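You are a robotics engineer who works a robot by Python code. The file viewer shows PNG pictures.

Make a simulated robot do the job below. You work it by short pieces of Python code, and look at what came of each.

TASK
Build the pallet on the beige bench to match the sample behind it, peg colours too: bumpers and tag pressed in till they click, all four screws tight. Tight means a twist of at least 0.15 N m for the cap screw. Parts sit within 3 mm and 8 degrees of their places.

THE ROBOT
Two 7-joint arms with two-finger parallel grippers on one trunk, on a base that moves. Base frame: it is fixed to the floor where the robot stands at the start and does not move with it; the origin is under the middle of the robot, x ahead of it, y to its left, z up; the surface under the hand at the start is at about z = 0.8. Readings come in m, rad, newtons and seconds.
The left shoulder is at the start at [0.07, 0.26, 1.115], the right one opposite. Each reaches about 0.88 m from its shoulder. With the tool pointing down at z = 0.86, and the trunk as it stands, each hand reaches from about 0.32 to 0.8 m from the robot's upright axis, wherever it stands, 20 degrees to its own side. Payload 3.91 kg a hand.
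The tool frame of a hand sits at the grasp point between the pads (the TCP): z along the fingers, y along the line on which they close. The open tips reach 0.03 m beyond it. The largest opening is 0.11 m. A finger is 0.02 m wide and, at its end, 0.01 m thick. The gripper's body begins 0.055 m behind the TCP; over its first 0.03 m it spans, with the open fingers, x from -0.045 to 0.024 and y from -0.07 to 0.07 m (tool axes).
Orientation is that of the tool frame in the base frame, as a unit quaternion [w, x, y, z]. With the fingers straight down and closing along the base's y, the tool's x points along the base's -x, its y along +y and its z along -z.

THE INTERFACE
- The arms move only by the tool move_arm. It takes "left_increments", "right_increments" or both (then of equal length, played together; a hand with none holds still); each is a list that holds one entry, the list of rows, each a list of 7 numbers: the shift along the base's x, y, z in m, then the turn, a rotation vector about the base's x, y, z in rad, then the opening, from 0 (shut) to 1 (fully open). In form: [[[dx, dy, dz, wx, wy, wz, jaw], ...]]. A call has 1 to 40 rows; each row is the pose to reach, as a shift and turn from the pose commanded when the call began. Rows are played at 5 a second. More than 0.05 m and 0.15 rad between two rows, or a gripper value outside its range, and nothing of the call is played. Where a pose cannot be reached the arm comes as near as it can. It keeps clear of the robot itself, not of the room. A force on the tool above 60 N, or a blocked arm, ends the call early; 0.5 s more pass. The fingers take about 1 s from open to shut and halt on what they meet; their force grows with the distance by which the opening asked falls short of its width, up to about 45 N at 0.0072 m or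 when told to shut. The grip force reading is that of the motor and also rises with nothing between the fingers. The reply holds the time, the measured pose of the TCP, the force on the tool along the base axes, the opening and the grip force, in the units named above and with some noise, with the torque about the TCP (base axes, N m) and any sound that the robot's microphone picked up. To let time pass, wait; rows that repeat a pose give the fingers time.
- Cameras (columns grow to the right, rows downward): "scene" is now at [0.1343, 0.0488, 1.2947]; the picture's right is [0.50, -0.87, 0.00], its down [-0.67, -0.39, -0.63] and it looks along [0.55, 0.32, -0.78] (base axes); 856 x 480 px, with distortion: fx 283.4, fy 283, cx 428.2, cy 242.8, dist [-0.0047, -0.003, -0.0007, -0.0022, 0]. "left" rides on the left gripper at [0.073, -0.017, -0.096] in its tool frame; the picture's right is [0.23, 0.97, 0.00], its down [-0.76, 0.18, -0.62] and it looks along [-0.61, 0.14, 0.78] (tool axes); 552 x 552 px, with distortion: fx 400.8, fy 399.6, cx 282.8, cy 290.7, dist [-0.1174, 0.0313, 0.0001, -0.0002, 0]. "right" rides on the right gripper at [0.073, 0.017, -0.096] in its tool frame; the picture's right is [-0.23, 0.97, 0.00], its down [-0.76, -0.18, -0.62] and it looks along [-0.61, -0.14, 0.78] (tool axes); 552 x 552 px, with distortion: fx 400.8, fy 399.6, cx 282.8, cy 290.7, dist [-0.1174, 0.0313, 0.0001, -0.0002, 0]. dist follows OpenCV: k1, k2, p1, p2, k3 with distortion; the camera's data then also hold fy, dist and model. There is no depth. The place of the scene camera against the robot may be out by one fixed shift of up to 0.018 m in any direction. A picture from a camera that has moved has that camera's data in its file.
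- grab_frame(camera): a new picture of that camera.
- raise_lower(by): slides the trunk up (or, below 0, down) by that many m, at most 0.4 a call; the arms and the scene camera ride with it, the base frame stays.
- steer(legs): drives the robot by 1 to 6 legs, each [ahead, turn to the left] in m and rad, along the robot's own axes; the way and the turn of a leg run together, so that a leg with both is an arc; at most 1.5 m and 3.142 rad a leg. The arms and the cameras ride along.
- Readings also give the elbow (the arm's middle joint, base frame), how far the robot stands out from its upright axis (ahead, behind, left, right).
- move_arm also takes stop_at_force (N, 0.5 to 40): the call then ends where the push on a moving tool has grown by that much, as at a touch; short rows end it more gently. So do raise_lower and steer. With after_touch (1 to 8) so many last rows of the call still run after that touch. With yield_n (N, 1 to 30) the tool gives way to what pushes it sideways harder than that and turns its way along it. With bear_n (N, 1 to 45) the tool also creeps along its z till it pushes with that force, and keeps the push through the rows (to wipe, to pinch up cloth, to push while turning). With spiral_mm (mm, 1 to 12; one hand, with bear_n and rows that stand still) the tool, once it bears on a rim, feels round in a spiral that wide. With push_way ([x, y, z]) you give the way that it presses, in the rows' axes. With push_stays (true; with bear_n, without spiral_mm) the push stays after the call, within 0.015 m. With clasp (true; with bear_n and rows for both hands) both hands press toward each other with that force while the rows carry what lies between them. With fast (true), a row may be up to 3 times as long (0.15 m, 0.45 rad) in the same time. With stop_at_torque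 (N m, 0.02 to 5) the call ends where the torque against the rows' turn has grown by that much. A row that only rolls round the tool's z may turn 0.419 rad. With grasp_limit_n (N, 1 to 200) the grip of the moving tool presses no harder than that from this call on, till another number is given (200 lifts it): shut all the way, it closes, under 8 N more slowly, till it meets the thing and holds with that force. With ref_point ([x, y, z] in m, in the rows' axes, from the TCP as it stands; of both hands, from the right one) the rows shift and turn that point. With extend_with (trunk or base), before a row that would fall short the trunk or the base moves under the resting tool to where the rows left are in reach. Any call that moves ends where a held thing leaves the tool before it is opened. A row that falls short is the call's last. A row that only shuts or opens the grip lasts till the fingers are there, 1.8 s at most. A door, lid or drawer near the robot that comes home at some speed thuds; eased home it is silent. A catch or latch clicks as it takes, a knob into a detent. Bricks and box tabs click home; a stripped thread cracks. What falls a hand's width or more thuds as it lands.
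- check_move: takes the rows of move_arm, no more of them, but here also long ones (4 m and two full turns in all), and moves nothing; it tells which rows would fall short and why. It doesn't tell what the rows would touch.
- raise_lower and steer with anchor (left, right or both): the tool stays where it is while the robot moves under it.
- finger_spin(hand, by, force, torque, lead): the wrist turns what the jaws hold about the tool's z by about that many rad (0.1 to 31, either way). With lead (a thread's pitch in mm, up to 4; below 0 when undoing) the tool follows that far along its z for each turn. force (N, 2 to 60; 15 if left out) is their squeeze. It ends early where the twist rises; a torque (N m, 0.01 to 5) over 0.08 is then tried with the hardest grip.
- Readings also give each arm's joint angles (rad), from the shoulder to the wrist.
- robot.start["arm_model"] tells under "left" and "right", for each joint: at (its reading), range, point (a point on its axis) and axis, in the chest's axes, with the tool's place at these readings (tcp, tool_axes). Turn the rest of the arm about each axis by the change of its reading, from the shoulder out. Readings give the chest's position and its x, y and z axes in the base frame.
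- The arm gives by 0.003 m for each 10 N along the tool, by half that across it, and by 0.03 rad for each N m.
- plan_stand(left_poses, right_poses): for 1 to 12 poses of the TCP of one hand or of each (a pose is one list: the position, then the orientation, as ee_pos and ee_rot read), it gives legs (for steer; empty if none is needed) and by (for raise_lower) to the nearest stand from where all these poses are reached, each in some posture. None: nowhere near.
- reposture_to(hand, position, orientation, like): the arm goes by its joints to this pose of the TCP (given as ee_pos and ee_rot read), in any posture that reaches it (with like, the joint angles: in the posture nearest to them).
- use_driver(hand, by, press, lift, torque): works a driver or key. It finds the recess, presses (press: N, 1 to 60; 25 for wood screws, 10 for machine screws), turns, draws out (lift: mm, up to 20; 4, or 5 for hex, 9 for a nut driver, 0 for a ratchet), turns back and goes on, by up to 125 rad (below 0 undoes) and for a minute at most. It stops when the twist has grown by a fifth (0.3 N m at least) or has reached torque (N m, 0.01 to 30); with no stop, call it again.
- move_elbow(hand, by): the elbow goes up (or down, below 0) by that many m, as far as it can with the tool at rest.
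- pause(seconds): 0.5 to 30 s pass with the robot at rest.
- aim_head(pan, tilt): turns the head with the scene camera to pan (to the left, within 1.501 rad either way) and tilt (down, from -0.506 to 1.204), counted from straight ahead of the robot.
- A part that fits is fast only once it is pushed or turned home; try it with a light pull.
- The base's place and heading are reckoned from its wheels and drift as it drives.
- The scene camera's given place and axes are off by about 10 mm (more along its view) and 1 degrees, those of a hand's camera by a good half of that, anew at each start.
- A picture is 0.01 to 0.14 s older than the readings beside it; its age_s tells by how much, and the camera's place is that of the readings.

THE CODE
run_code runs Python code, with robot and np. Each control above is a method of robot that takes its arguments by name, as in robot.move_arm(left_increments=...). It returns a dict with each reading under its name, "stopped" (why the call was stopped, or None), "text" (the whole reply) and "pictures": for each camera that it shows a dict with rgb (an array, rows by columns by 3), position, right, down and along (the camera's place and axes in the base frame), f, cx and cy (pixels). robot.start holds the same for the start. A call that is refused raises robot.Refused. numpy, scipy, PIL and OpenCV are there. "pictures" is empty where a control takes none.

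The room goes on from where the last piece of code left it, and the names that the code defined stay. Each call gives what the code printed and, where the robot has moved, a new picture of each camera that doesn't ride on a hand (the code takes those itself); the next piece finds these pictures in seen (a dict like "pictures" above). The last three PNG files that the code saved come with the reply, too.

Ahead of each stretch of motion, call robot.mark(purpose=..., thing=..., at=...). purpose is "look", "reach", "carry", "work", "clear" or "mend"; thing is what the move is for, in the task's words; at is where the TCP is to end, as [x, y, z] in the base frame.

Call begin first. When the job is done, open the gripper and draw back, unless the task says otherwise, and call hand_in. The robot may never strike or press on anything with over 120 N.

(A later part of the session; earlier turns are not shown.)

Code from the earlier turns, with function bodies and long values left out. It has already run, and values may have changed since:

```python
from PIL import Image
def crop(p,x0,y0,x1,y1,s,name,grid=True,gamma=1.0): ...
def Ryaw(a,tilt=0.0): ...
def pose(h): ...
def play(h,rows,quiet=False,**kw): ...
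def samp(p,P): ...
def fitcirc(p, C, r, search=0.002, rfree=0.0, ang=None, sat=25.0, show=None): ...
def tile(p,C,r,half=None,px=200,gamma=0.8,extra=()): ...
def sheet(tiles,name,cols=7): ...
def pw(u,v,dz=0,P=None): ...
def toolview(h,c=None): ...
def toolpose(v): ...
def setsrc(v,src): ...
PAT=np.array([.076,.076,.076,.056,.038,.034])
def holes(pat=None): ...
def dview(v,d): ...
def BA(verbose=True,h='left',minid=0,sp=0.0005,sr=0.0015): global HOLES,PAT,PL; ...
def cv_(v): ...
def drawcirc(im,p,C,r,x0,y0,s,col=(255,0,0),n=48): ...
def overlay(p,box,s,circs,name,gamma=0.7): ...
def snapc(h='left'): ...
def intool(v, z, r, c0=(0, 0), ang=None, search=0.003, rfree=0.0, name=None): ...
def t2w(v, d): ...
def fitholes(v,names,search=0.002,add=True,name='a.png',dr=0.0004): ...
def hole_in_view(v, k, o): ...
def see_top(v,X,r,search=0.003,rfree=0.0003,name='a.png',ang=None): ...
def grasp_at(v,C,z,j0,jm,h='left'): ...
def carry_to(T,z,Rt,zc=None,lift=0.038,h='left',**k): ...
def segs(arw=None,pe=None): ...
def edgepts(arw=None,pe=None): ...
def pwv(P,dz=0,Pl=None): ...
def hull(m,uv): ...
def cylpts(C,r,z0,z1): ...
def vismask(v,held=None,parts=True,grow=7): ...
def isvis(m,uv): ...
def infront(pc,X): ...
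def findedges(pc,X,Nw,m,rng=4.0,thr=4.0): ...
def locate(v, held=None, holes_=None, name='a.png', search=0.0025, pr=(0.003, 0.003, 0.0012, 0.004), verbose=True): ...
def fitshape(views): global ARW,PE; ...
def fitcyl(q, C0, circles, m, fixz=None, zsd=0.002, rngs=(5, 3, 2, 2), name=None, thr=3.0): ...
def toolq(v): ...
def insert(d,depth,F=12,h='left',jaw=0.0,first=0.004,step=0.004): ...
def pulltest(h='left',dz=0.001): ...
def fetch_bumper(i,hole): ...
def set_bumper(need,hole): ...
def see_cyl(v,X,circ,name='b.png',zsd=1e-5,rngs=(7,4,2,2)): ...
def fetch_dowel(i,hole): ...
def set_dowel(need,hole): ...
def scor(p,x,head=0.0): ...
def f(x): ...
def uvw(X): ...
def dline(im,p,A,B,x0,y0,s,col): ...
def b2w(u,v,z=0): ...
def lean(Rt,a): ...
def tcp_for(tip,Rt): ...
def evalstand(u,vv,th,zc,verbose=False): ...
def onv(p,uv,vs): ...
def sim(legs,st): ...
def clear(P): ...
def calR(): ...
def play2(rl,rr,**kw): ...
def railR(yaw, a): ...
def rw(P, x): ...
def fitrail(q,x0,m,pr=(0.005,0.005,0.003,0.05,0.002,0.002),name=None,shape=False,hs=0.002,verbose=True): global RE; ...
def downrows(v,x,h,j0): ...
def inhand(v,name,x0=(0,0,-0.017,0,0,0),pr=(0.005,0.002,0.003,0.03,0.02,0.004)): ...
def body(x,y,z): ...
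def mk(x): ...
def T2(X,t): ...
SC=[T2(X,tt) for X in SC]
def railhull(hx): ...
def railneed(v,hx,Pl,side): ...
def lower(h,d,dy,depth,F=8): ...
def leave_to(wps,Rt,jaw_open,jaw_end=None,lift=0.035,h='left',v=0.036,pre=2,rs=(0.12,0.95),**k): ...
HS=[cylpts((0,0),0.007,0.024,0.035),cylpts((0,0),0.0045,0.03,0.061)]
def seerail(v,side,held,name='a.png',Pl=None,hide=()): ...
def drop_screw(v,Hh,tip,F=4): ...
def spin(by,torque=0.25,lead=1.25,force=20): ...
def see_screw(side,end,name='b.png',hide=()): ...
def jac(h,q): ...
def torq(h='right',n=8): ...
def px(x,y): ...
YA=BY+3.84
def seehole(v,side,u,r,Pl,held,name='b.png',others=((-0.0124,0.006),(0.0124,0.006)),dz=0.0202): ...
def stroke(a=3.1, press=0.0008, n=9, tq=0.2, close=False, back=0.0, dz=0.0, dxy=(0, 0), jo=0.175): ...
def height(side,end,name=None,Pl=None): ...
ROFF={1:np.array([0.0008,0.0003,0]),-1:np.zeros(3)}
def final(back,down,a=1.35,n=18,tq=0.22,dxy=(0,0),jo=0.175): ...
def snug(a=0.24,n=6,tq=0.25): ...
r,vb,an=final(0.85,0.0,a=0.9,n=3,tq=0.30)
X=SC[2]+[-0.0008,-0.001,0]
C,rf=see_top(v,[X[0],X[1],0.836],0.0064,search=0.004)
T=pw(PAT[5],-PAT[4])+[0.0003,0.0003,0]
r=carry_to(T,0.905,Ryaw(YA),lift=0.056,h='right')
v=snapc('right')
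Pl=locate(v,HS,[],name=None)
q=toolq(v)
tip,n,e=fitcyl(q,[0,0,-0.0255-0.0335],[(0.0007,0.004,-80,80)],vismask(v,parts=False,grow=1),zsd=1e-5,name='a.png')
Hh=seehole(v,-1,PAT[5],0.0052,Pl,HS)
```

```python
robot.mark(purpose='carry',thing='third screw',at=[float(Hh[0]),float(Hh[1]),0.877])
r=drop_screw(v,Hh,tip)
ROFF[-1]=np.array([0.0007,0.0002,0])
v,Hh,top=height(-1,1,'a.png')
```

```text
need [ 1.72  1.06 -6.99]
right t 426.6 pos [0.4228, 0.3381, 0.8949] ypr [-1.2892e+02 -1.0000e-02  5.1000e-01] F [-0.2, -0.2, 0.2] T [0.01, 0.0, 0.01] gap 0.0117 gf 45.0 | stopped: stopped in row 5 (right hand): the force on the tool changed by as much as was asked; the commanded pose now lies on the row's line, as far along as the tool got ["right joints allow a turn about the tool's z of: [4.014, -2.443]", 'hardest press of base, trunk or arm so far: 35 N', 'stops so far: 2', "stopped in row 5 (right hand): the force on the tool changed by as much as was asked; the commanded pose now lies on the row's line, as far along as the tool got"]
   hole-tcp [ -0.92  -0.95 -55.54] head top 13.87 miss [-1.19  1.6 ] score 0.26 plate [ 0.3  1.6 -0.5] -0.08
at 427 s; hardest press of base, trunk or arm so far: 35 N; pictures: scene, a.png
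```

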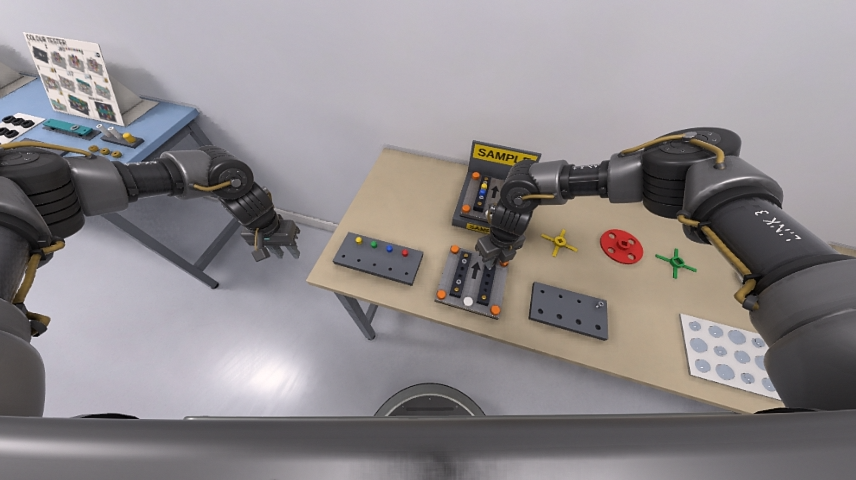

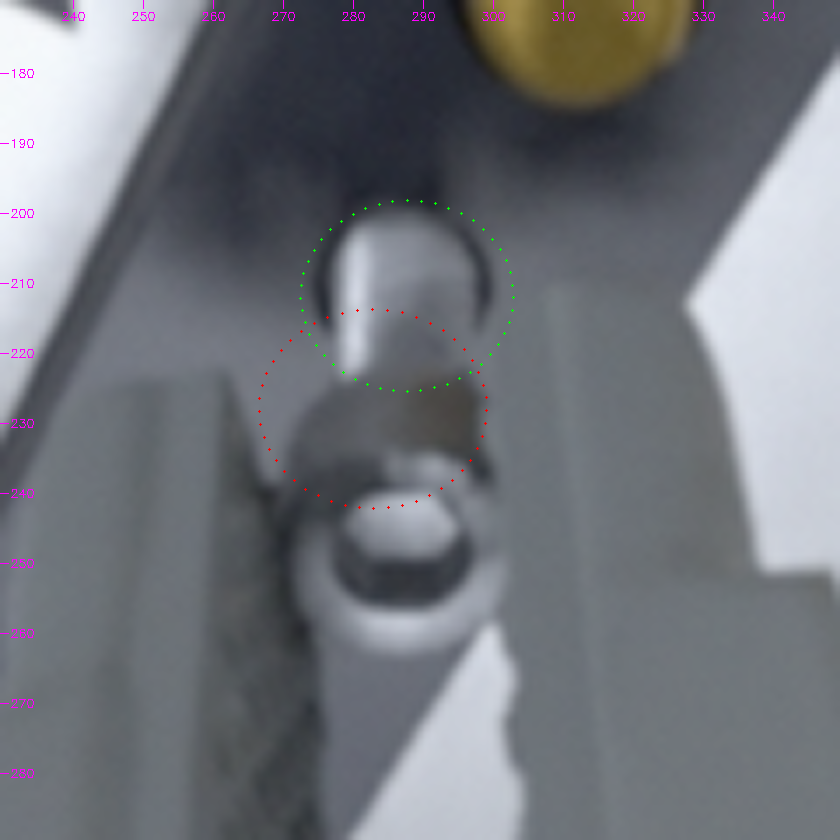

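```python
d=(Hh-v['tcp'])[:2]*0.9
zs=[0.002,0.006,0.010,0.014,0.016,0.018,0.020,0.022]
r=play('right',[[float(d[0]),float(d[1]),-z,0,0,0,0] for z in zs],stop_at_force=4)
v,Hh,top=height(-1,1,'a.png')
```

```text
right t 428.7 pos [0.4213, 0.3355, 0.8769] ypr [-1.2892e+02 -1.0000e-02  5.1000e-01] F [0.5, -0.6, 0.0] T [-0.01, 0.04, 0.02] gap 0.0116 gf 45.2 | stopped: stopped in row 8 (right hand): the force on the tool changed by as much as was asked; the commanded pose now lies on the row's line, as far along as the tool got ["right joints allow a turn about the tool's z of: [4.189, -2.443]", 'hardest press of base, trunk or arm so far: 35 N', 'stops so far: 2', "stopped in row 8 (right hand): the force on the tool changed by as much as was asked; the commanded pose now lies on the row's line, as far along as the tool got"]
   hole-tcp [  0.08   0.04 -36.88] head top 12.89 miss [-0.83  1.1 ] score 0.3 plate [-0.2  0.   0.2] -0.05
at 429 s; hardest press of base, trunk or arm so far: 35 N; pictures: scene, a.png
```

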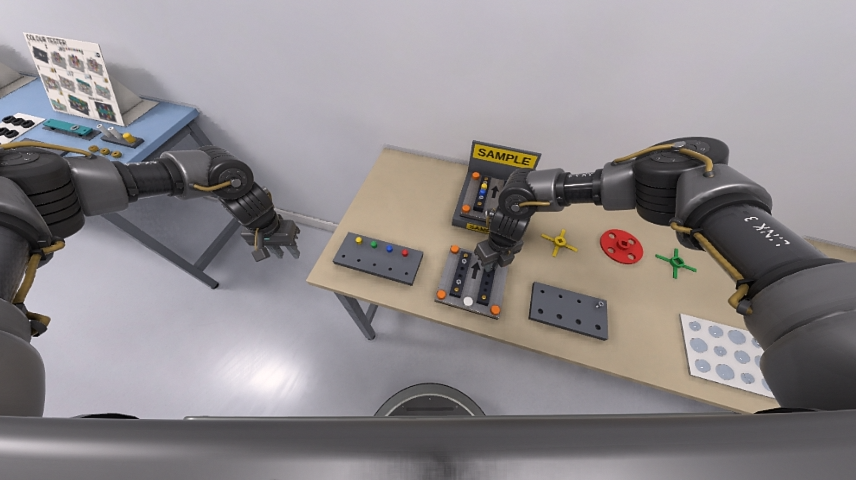

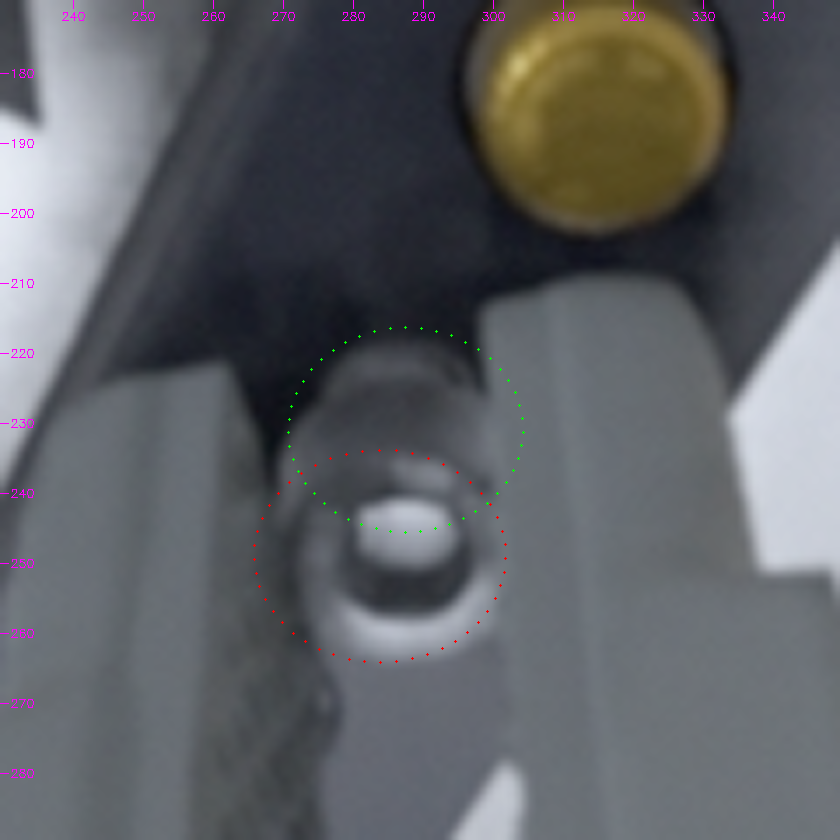

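```python
robot.mark(purpose='work',thing='third screw',at=[0.4213,0.3355,0.875])
r=stroke(tq=0.18)
for dz in (0.0004,0.0008,0.0008):
    if r['stopped']: break
    F=np.array(r['right_contact_force'][:2]); dxy=np.clip(F*0.00006,-0.0003,0.0003) if np.linalg.norm(F)>2.5 else (0,0)
    r=stroke(back=3.1,dxy=dxy,dz=dz,tq=0.18)
v,Hh,top=height(-1,1,'a.png')
```

```text
turn 431.2 [0.4203, 0.3336, 0.8764] yaw 53.1 F [-5.0, -1.9, 0.5] T [-0.07, 0.18, 0.01] 0.0116 [1.049, 0.34, -1.545, 1.29, -1.279, -0.422, 2.012] None
  back 435.2 [0.4206, 0.3364, 0.877] [-0.9, 0.2, -0.2] 0.0116 44.7 [1.335, 0.258, -2.157, 1.391, -0.897, -0.119, -0.81] None
turn 437.9 [0.4205, 0.3356, 0.8756] yaw 52.8 F [-5.1, -2.1, -0.5] T [-0.04, 0.17, 0.02] 0.0116 [1.052, 0.34, -1.55, 1.292, -1.278, -0.417, 2.019] None
  back 441.9 [0.4217, 0.3353, 0.8764] [0.4, 0.2, 2.5] 0.0115 44.9 [1.342, 0.264, -2.154, 1.403, -0.902, -0.12, -0.808] None
turn 444.3 [0.4201, 0.3357, 0.875] yaw 53.2 F [-2.5, -1.2, 1.3] T [-0.04, 0.07, 0.01] 0.0115 [1.058, 0.34, -1.555, 1.295, -1.279, -0.414, 2.021] None
  back 447.3 [0.4217, 0.3363, 0.8774] [-0.9, 0.6, -1.1] 0.0116 44.9 [1.347, 0.26, -2.166, 1.401, -0.894, -0.112, -0.806] None
turn 449.8 [0.4209, 0.3343, 0.8754] yaw 53.2 F [-2.5, -1.5, 0.7] T [0.02, 0.11, 0.01] 0.0115 [1.061, 0.34, -1.566, 1.295, -1.272, -0.41, 2.023] None
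   hole-tcp [  0.54   0.3  -36.01] head top 9.42 miss [-0.25  0.29] score 0.35 plate [-0.1 -0.9 -0.5] -0.13
at 450 s; hardest press of base, trunk or arm so far: 35 N; pictures: scene, a.png
```

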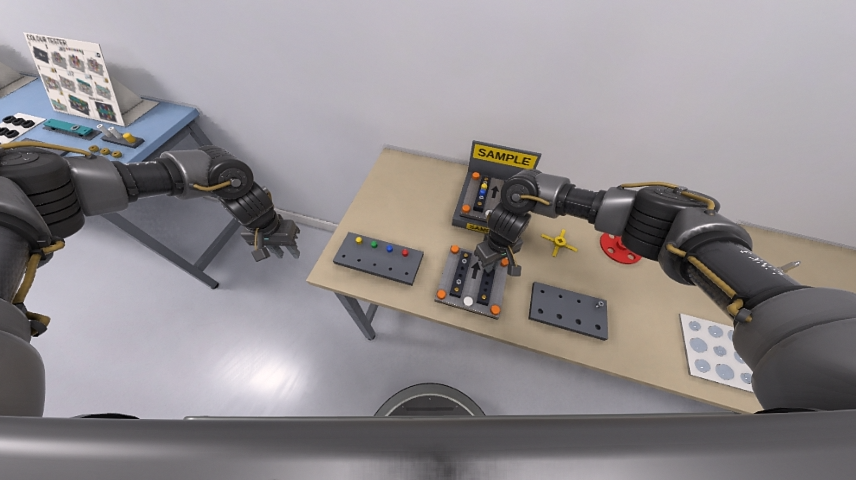

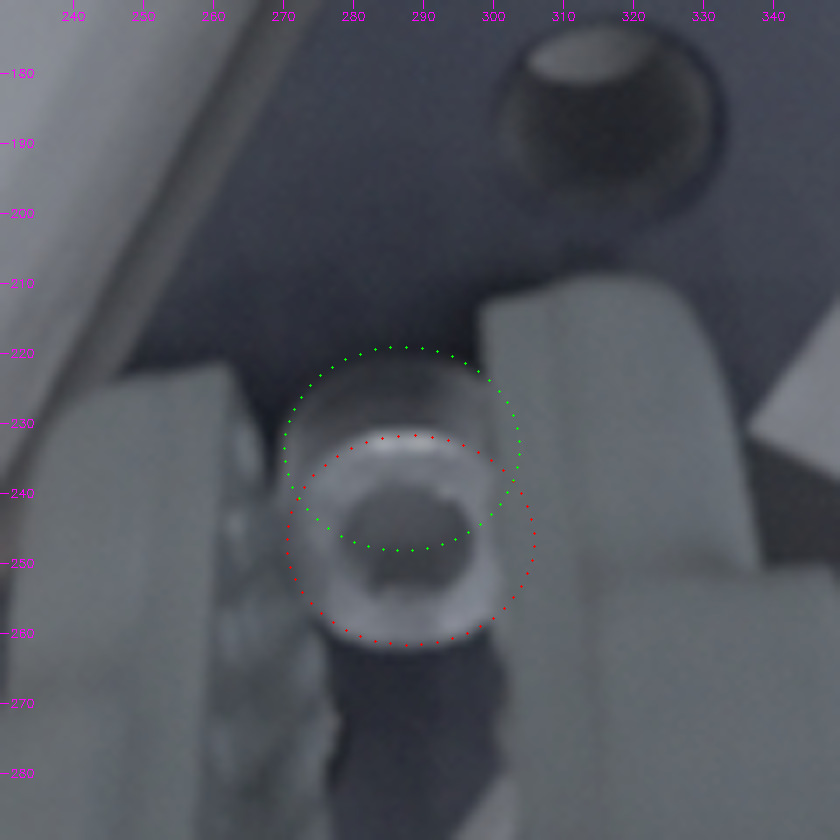

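```python
for dz in (0.0006,0.0006,0.0003,0.0006):
    F=np.array(r['right_contact_force'][:2]); dxy=np.clip(F*0.00006,-0.0003,0.0003) if np.linalg.norm(F)>3 else (0,0)
    r=stroke(back=3.1,dxy=dxy,dz=dz,tq=0.17)
    if r['stopped']: break
v,Hh,top=height(-1,1,'a.png')
```

```text
back 453.0 [0.4207, 0.3375, 0.8768] [-0.1, 2.1, 0.3] 0.0114 44.7 [1.347, 0.26, -2.169, 1.403, -0.888, -0.112, -0.803] None
turn 455.5 [0.4206, 0.3349, 0.8756] yaw 53.3 F [-2.6, -0.5, 2.2] T [0.02, 0.06, -0.02] 0.0114 [1.063, 0.34, -1.569, 1.293, -1.269, -0.405, 2.021] None
  back 458.7 [0.421, 0.3354, 0.8752] [0.6, -0.8, 0.3] 0.0115 45.2 [1.353, 0.253, -2.185, 1.403, -0.878, -0.106, -0.794] None
turn 461.2 [0.4206, 0.3365, 0.8751] yaw 53.0 F [-2.0, -1.6, -0.5] T [-0.02, 0.08, 0.01] 0.0115 [1.049, 0.339, -1.539, 1.285, -1.281, -0.421, 2.011] None
  back 464.2 [0.421, 0.337, 0.8751] [1.0, -0.3, 0.5] 0.0115 44.7 [1.335, 0.26, -2.154, 1.391, -0.901, -0.119, -0.815] None
turn 466.7 [0.4204, 0.3361, 0.8746] yaw 53.0 F [-1.4, -2.5, -0.2] T [-0.07, 0.17, -0.02] 0.0115 [1.049, 0.34, -1.55, 1.288, -1.274, -0.424, 2.014] None
  back 469.9 [0.4204, 0.3363, 0.8751] [2.0, -0.5, 0.5] 0.0115 44.9 [1.34, 0.258, -2.162, 1.398, -0.894, -0.119, -0.806] None
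turn 472.5 [0.4203, 0.3345, 0.8737] yaw 53.2 F [-3.2, -0.8, 0.3] T [-0.04, 0.06, 0.02] 0.0115 [1.058, 0.344, -1.56, 1.299, -1.269, -0.415, 2.019] None
   hole-tcp [  0.48   0.48 -34.51] head top 6.95 miss [-0.18  0.21] score 0.36 plate [-0.8 -0.5 -0.7] -0.12
at 473 s; hardest press of base, trunk or arm so far: 35 N; pictures: scene, a.png
```

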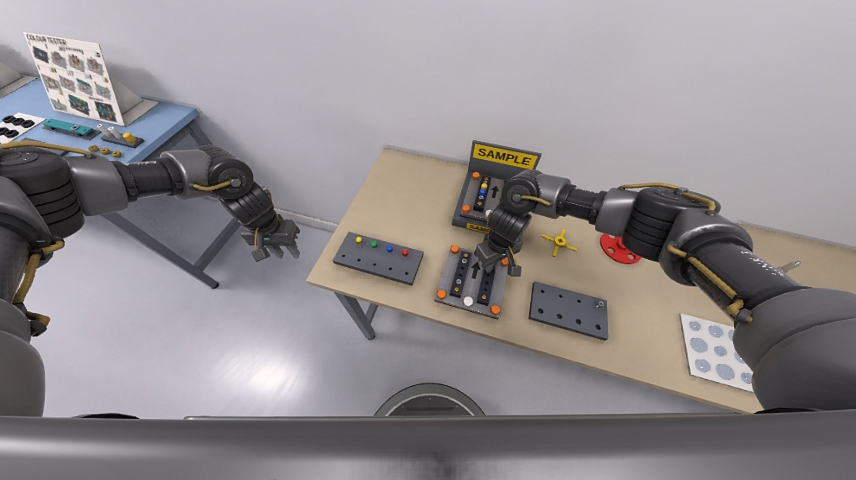

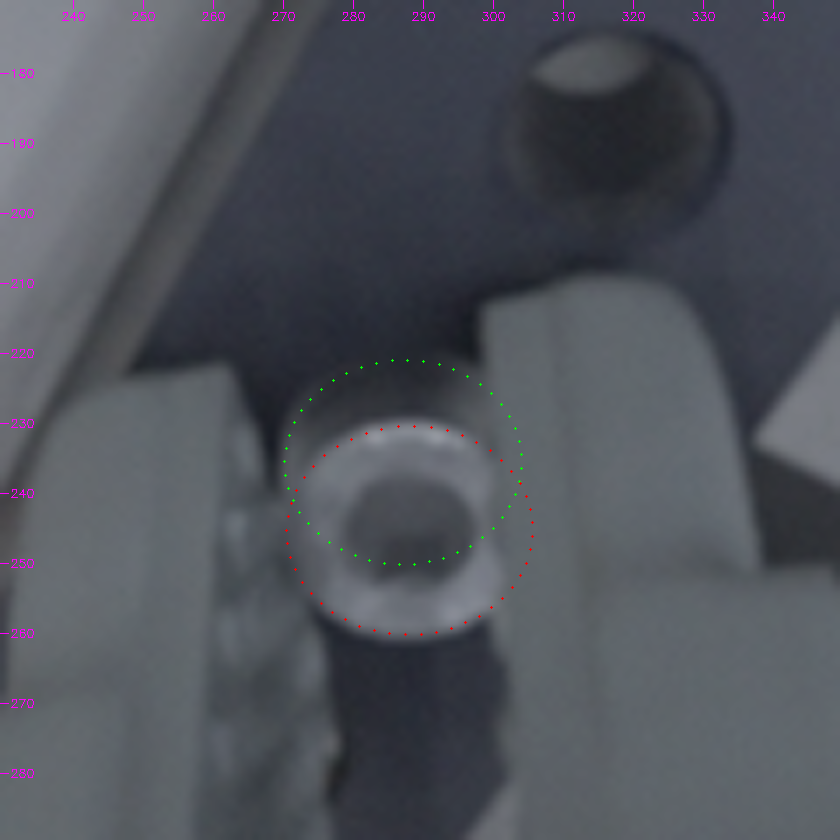

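```python
r,vb,an=final(3.1,0.0027,a=1.15,n=10,tq=0.19)
v=snapc('right'); ims=[np.hstack([crop(w,255,215,320,280,7,'b.png',gamma=0.5,grid=False) for w in (vb,v)])]
if not r['stopped'] and r['right_torque'][2]<0.08:
    r,vb,an=final(1.15,0.0,a=1.15,n=10,tq=0.19)
    v=snapc('right'); ims.append(np.hstack([crop(w,255,215,320,280,7,'b.png',gamma=0.5,grid=False) for w in (vb,v)]))
Image.fromarray(np.vstack(ims)).save('b.png')
```

```text
back 475.6 [0.4213, 0.3359, 0.8717] [0.8, -0.7, 0.1] [-0.03, -0.01, -0.01] 0.0119 45.5 None
turn 478.4 [0.4215, 0.336, 0.8725] turned 54.0 F [0.2, -1.0, 0.3] T [0.03, 0.09, -0.18] 0.0104 [1.23, 0.307, -1.93, 1.349, -1.051, -0.222, 0.014] stopped in row 10 (right hand): the torque grew by the amount asked; the commanded pose is now the measured one
at 478 s; hardest press of base, trunk or arm so far: 35 N; pictures: scene, b.png
```

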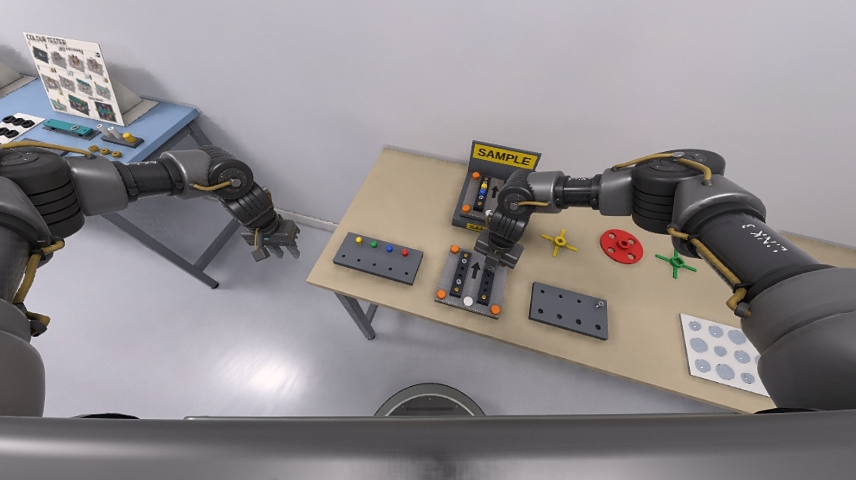

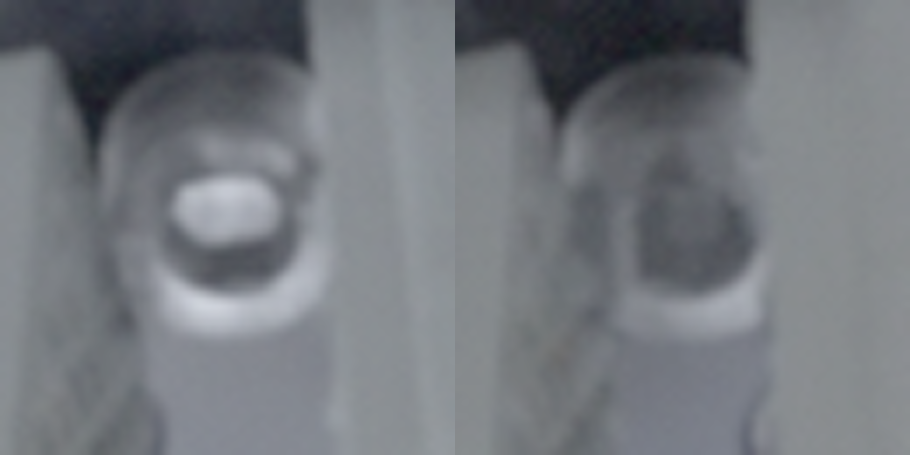

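```python
vb=snapc('right')
r=play('right',[[0,0,0,0,0,-a,0] for a in (0.09,0.18,0.27,0.36)])
v=snapc('right')
Image.fromarray(np.hstack([crop(w,255,215,320,280,8,'b.png',gamma=0.5,grid=False) for w in (vb,v)])).save('b.png')
```

```text
right t 479.6 pos [0.4214, 0.3356, 0.8725] ypr [ 1.5704e+02  5.0000e-02 -2.2000e-01] F [0.2, -0.7, -0.5] T [0.04, 0.02, 0.36] gap 0.0112 gf 44.8 | stopped: None ["right joints allow a turn about the tool's z of: [2.967, -3.665]", 'hardest press of base, trunk or arm so far: 35 N', 'stops so far: 2']
at 480 s; hardest press of base, trunk or arm so far: 35 N; pictures: scene, b.png
```

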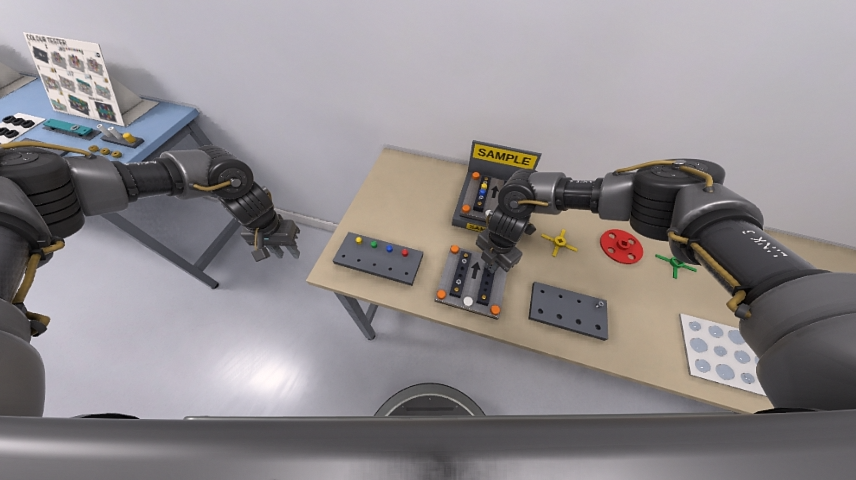

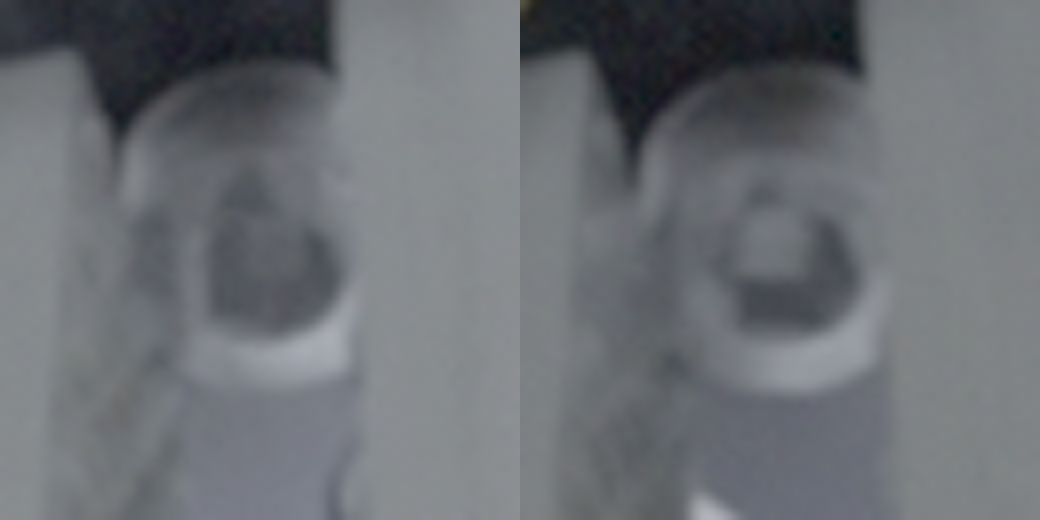

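```python
X=SC[3]+[-0.0018,-0.001,0]
robot.mark(purpose='reach',thing='fourth screw',at=[float(X[0]),float(X[1]),0.876])
r=leave_to([(X[0],X[1],0.905),(X[0],X[1],0.876)],Ryaw(YA),0.19,0.26,lift=0.036,h='right',n=16,rs=(0.1,0.95))
print(r['right_joint angles'])
v=snapc('right'); C,rf=see_top(v,[X[0],X[1],0.836],0.0064,search=0.004)
```

```text
right t 484.3 pos [0.465, 0.0321, 0.8765] ypr [-129.59    0.25    0.26] F [0.1, -0.5, -0.1] T [-0.02, -0.01, -0.01] gap 0.0281 gf 0.1 | stopped: None ["right joints allow a turn about the tool's z of: [4.538, -1.745]", 'hardest press of base, trunk or arm so far: 35 N', 'stops so far: 2']
[1.279, 1.009, -2.131, 1.653, -0.77, -0.209, -1.363]
top [0.4635 0.0318 0.836 ] r 0.00614 score 0.63 from tcp mm [ -1.46  -0.27 -40.5 ]
at 484 s; hardest press of base, trunk or arm so far: 35 N; pictures: scene, a.png
```

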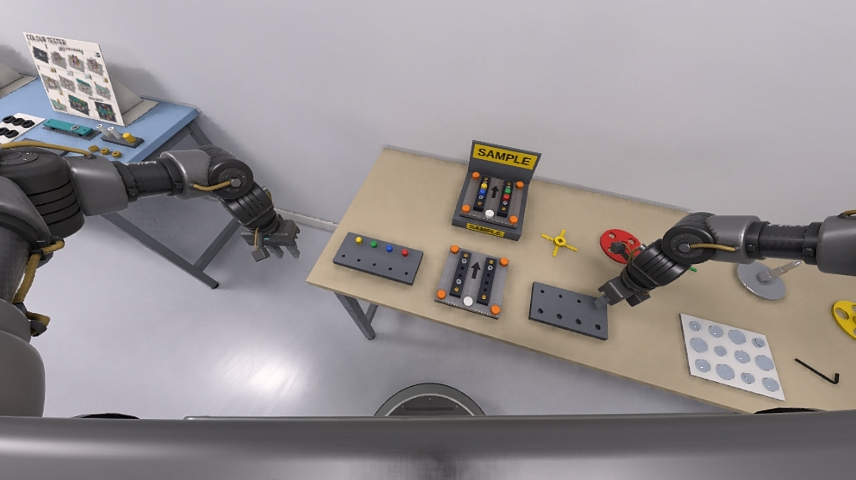

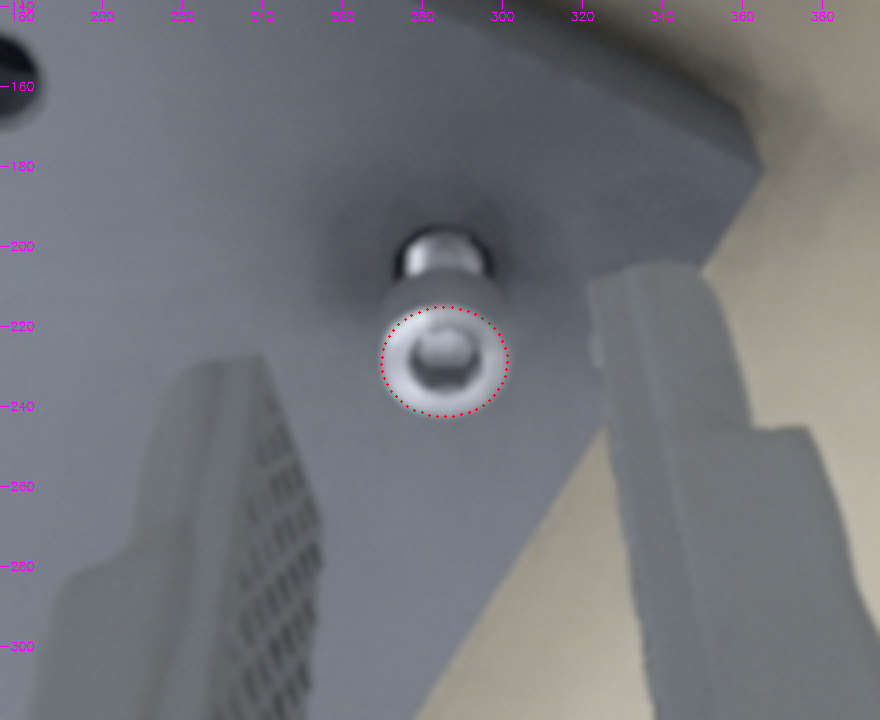

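```python
robot.mark(purpose='reach',thing='fourth screw',at=[float(C[0]),float(C[1]),0.8618])
r=grasp_at(v,C,0.8618,0.26,0.18,h='right')
assert 0.009<r['right_finger_gap']<0.0135
T=pw(-PAT[5],-PAT[4])+[0.0008,0.0005,0]
robot.mark(purpose='carry',thing='fourth screw',at=[float(T[0]),float(T[1]),0.905])
r=carry_to(T,0.905,Ryaw(YA),lift=0.056,h='right')
print(r['right_joint angles'])
v=snapc('right')
Pl=locate(v,HS,[],name=None)
q=toolq(v)
tip,n,e=fitcyl(q,[0,0,-0.0255-0.0335],[(0.0007,0.004,-80,80)],vismask(v,parts=False,grow=1),zsd=1e-5,name='a.png'); print('tip',np.round(tip*1e3,2),n,e)
Hh=seehole(v,-1,-PAT[5],0.0052,Pl,HS)
print('hole - tip',np.round((Hh-v['tcp']-t2w(v,tip))*1e3,2))
```

```text
right t 486.1 pos [0.464, 0.0305, 0.8602] ypr [-129.59    0.25    0.26] F [0.5, 0.6, -0.6] T [0.05, -0.02, -0.05] gap 0.0118 gf 45.0 | stopped: None ["right joints allow a turn about the tool's z of: [4.538, -1.745]", 'hardest press of base, trunk or arm so far: 35 N', 'stops so far: 2']
right t 489.5 pos [0.3552, 0.3239, 0.9056] ypr [-1.2907e+02 -5.0000e-02  1.5000e-01] F [0.3, 0.1, 0.3] T [0.02, 0.01, -0.01] gap 0.0118 gf 45.2 | stopped: None ["right joints allow a turn about the tool's z of: [3.665, -2.618]", 'hardest press of base, trunk or arm so far: 35 N', 'stops so far: 2']
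[1.309, 0.321, -2.007, 1.691, -1.08, -0.305, -0.621]
plate-PL mm [ 0.26  0.59 -1.09] deg -0.1 sd [0.13 0.08 0.31] edges 86 []
tip [  0.15   0.24 -59.  ] 33 0.020991544815148422
hole -0.0124 off mm [ 0.93 -0.06  0.  ] 0.53
hole 0.0124 off mm [0.99 0.26 0.  ] 0.58
target off mm [1.   0.38 0.  ] 0.68
hole - tip [ 0.15 -0.16 -7.83]
at 489 s; hardest press of base, trunk or arm so far: 35 N; pictures: scene, a.png, b.png
```

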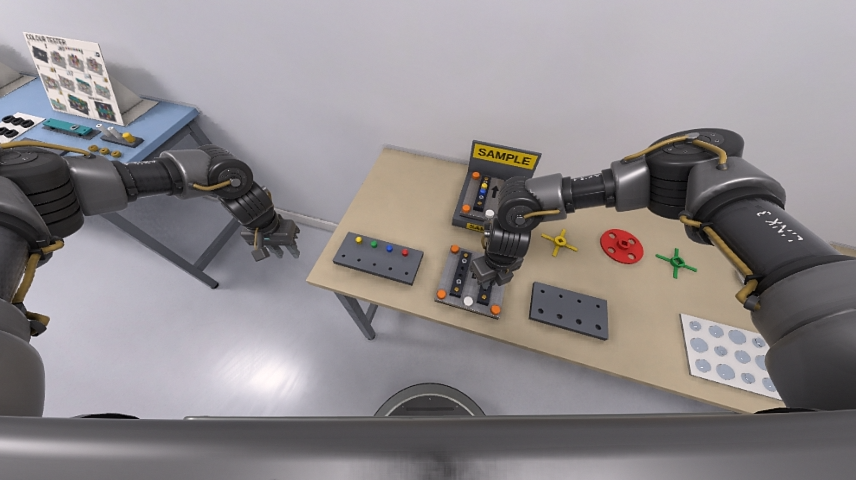

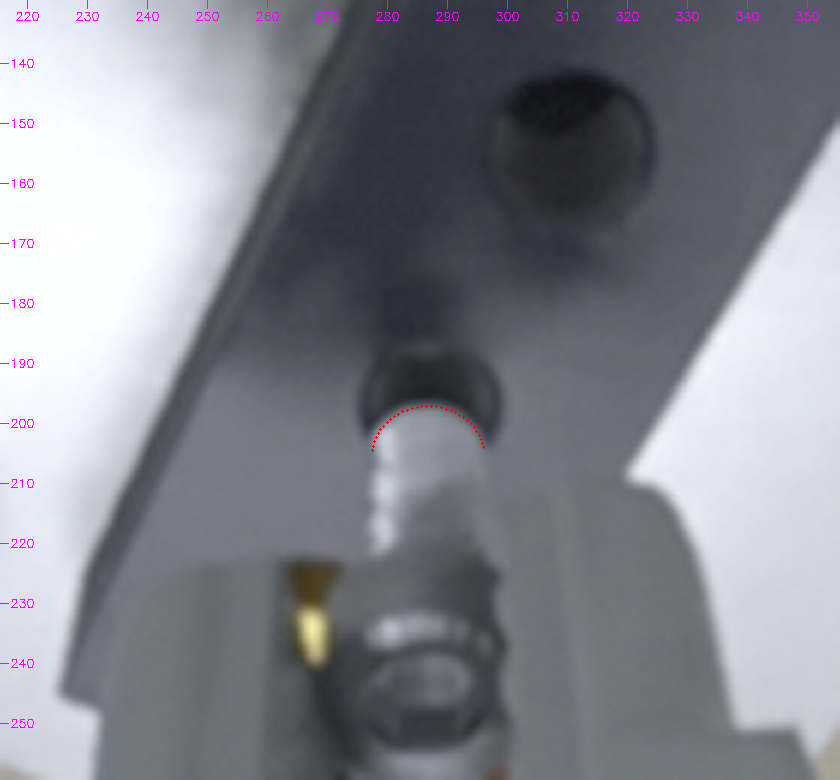

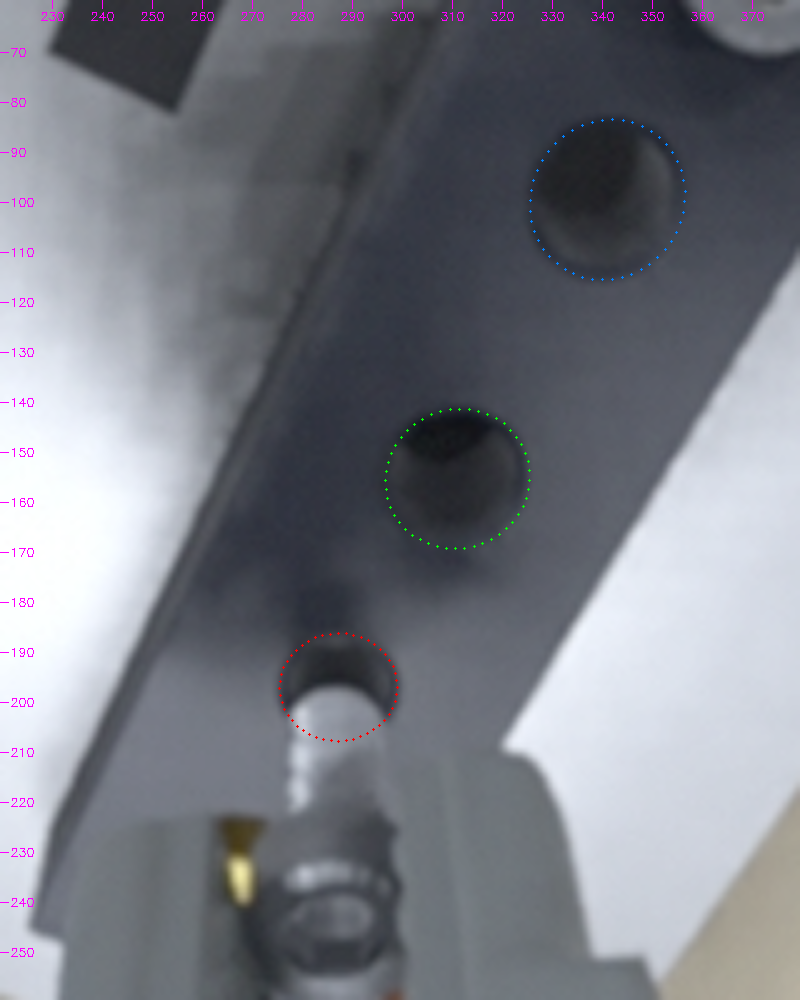

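```python
robot.mark(purpose='carry',thing='fourth screw',at=[float(Hh[0]),float(Hh[1]),0.877])
tip=np.array([0.0,0.0002,-0.0585])
r=drop_screw(v,Hh,tip)
ROFF[-1]=np.array([0.0009,0.0002,0])
v,Hh,top=height(-1,-1,'a.png')
```

```text
need [ 0.08 -0.31 -8.33]
right t 490.9 pos [0.3534, 0.3246, 0.895] ypr [-129.07   -0.16    0.2 ] F [-0.1, 0.6, -0.2] T [0.01, 0.01, 0.03] gap 0.0118 gf 45.2 | stopped: stopped in row 5 (right hand): the force on the tool changed by as much as was asked; the commanded pose now lies on the row's line, as far along as the tool got ["right joints allow a turn about the tool's z of: [3.665, -2.618]", 'hardest press of base, trunk or arm so far: 35 N', 'stops so far: 2', "stopped in row 5 (right hand): the force on the tool changed by as much as was asked; the commanded pose now lies on the row's line, as far along as the tool got"]
   hole-tcp [  0.19  -0.29 -55.75] head top 13.05 miss [-1.92  2.64] score 0.26 plate [-1.5  1.4 -0.6] -0.2
at 491 s; hardest press of base, trunk or arm so far: 35 N; pictures: scene, a.png
```

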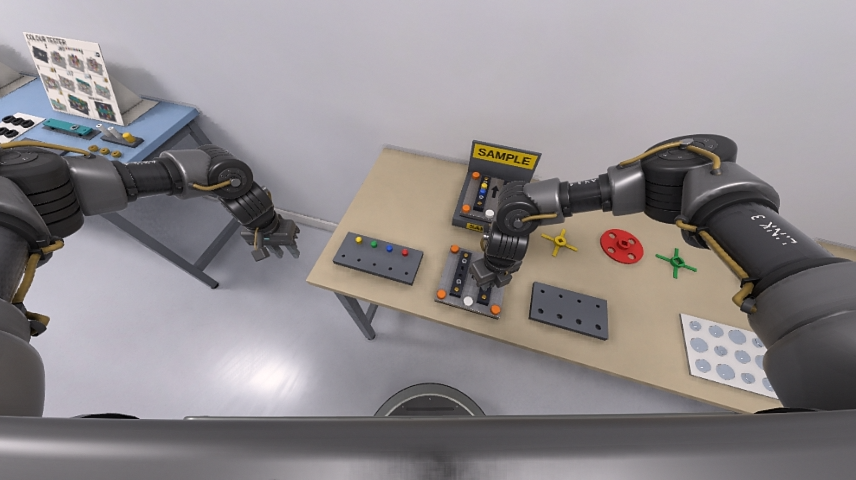

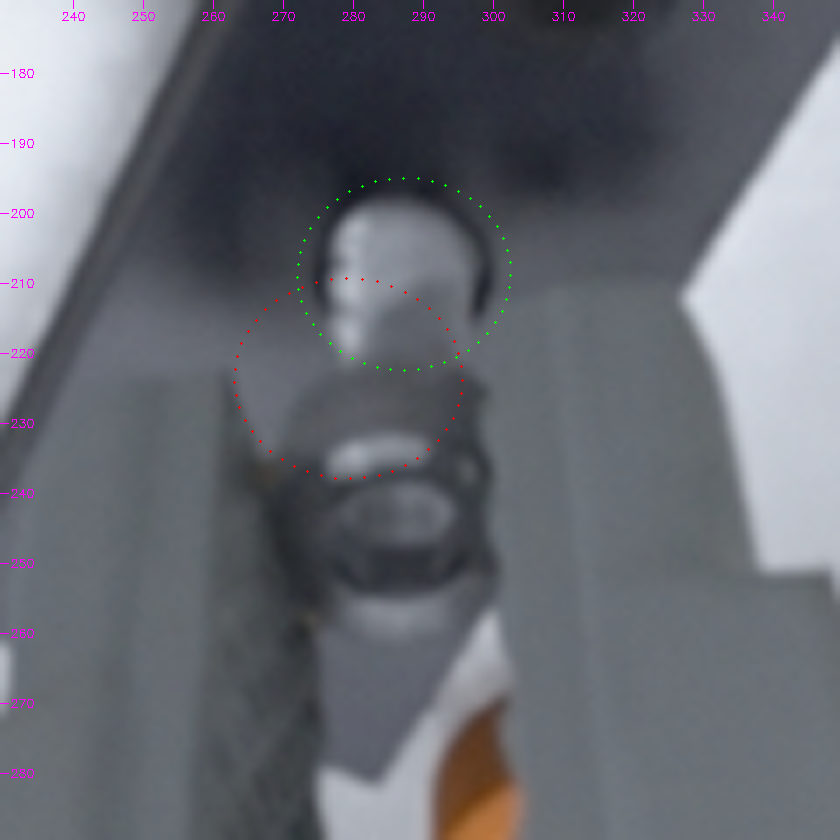

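```python
d=(Hh-v['tcp'])[:2]*0.8
zs=[0.002,0.006,0.010,0.014,0.016,0.018,0.020,0.022]
r=play('right',[[float(d[0]),float(d[1]),-z,0,0,0,0] for z in zs],stop_at_force=4)
v,Hh,top=height(-1,-1,'a.png')
```

```text
right t 493.1 pos [0.3539, 0.3225, 0.8758] ypr [-129.07   -0.16    0.2 ] F [0.1, -0.8, 0.4] T [0.02, 0.04, 0.01] gap 0.0116 gf 44.9 | stopped: stopped in row 8 (right hand): the force on the tool changed by as much as was asked; the commanded pose now lies on the row's line, as far along as the tool got ["right joints allow a turn about the tool's z of: [3.84, -2.443]", 'hardest press of base, trunk or arm so far: 35 N', 'stops so far: 2', "stopped in row 8 (right hand): the force on the tool changed by as much as was asked; the commanded pose now lies on the row's line, as far along as the tool got"]
   hole-tcp [  0.53   0.23 -36.86] head top 13.42 miss [-1.01  1.33] score 0.23 plate [-0.7 -0.1 -0.9] -0.15
at 493 s; hardest press of base, trunk or arm so far: 35 N; pictures: scene, a.png
```

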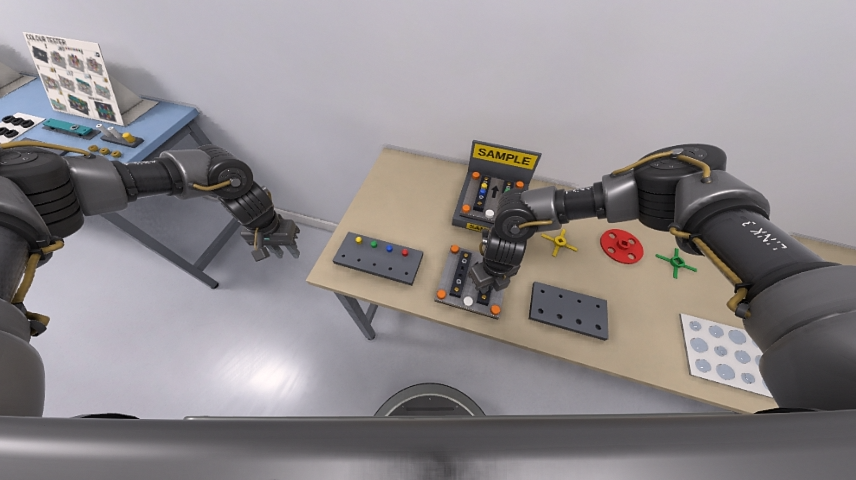

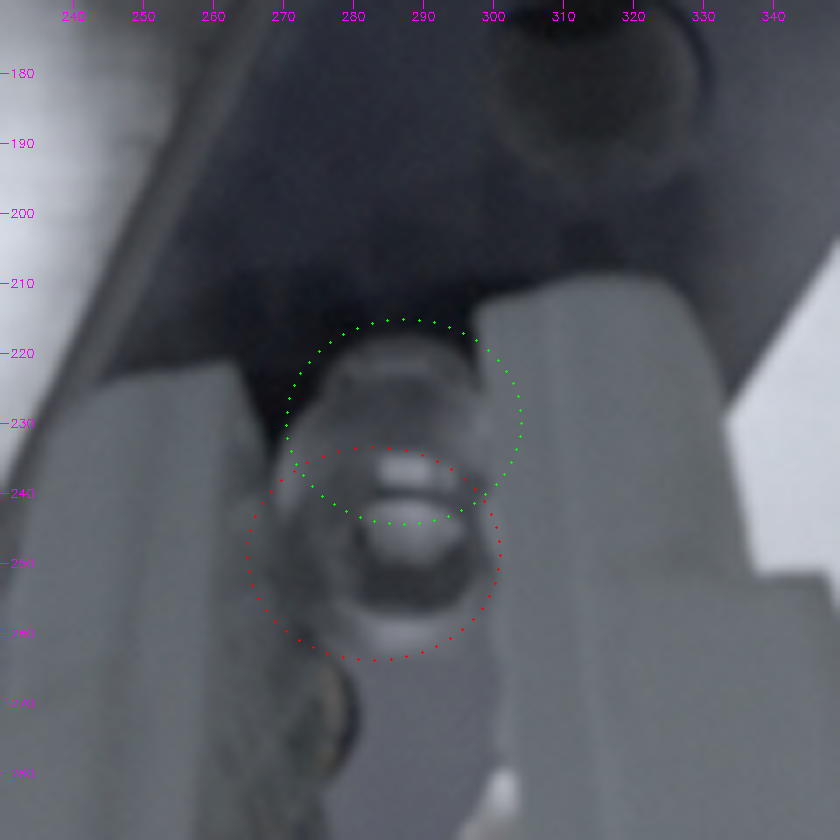

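```python
robot.mark(purpose='work',thing='fourth screw',at=[0.3539,0.3225,0.875])
r=stroke(tq=0.18)
for dz in (0.0004,0.0008,0.0008):
    if r['stopped']: break
    F=np.array(r['right_contact_force'][:2]); dxy=np.clip(F*0.00008,-0.0004,0.0004) if np.linalg.norm(F)>2.5 else (0,0)
    r=stroke(back=3.1,dxy=dxy,dz=dz,tq=0.18)
v,Hh,top=height(-1,-1,'a.png')
```

```text
turn 495.5 [0.3532, 0.3231, 0.8756] yaw 53.4 F [-2.9, -1.0, 0.3] T [0.0, -0.03, 0.01] 0.0116 [1.072, 0.361, -1.695, 1.566, -1.255, -0.457, 2.286] None
  back 498.9 [0.3539, 0.3234, 0.8754] [0.0, -0.3, 1.7] 0.0116 45.3 [1.344, 0.253, -2.19, 1.639, -0.911, -0.267, -0.607] None
turn 501.4 [0.3537, 0.3236, 0.8747] yaw 53.3 F [-0.2, -3.9, 0.5] T [-0.04, 0.04, 0.04] 0.0116 [1.08, 0.36, -1.703, 1.573, -1.255, -0.45, 2.299] None
  back 504.6 [0.3541, 0.3225, 0.8762] [0.3, -0.9, 1.3] 0.0105 44.8 [1.346, 0.248, -2.201, 1.635, -0.902, -0.264, -0.604] None
turn 507.1 [0.354, 0.3235, 0.8746] yaw 53.3 F [-0.7, -1.1, 0.3] T [0.0, 0.0, -0.03] 0.0105 [1.084, 0.363, -1.714, 1.576, -1.243, -0.449, 2.299] None
  back 510.2 [0.3537, 0.3224, 0.8768] [-0.4, 0.2, 0.3] 0.0106 45.0 [1.349, 0.244, -2.208, 1.635, -0.897, -0.262, -0.597] None
turn 512.7 [0.3536, 0.3233, 0.8758] yaw 53.0 F [-2.0, -1.5, 0.9] T [0.04, -0.03, 0.02] 0.0105 [1.086, 0.363, -1.719, 1.574, -1.237, -0.445, 2.304] None
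   hole-tcp [  0.65   0.25 -36.02] head top 9.11 miss [-0.15  0.18] score 0.31 plate [-0.8  0.7 -0.1] -0.17
at 513 s; hardest press of base, trunk or arm so far: 35 N; pictures: scene, a.png
```

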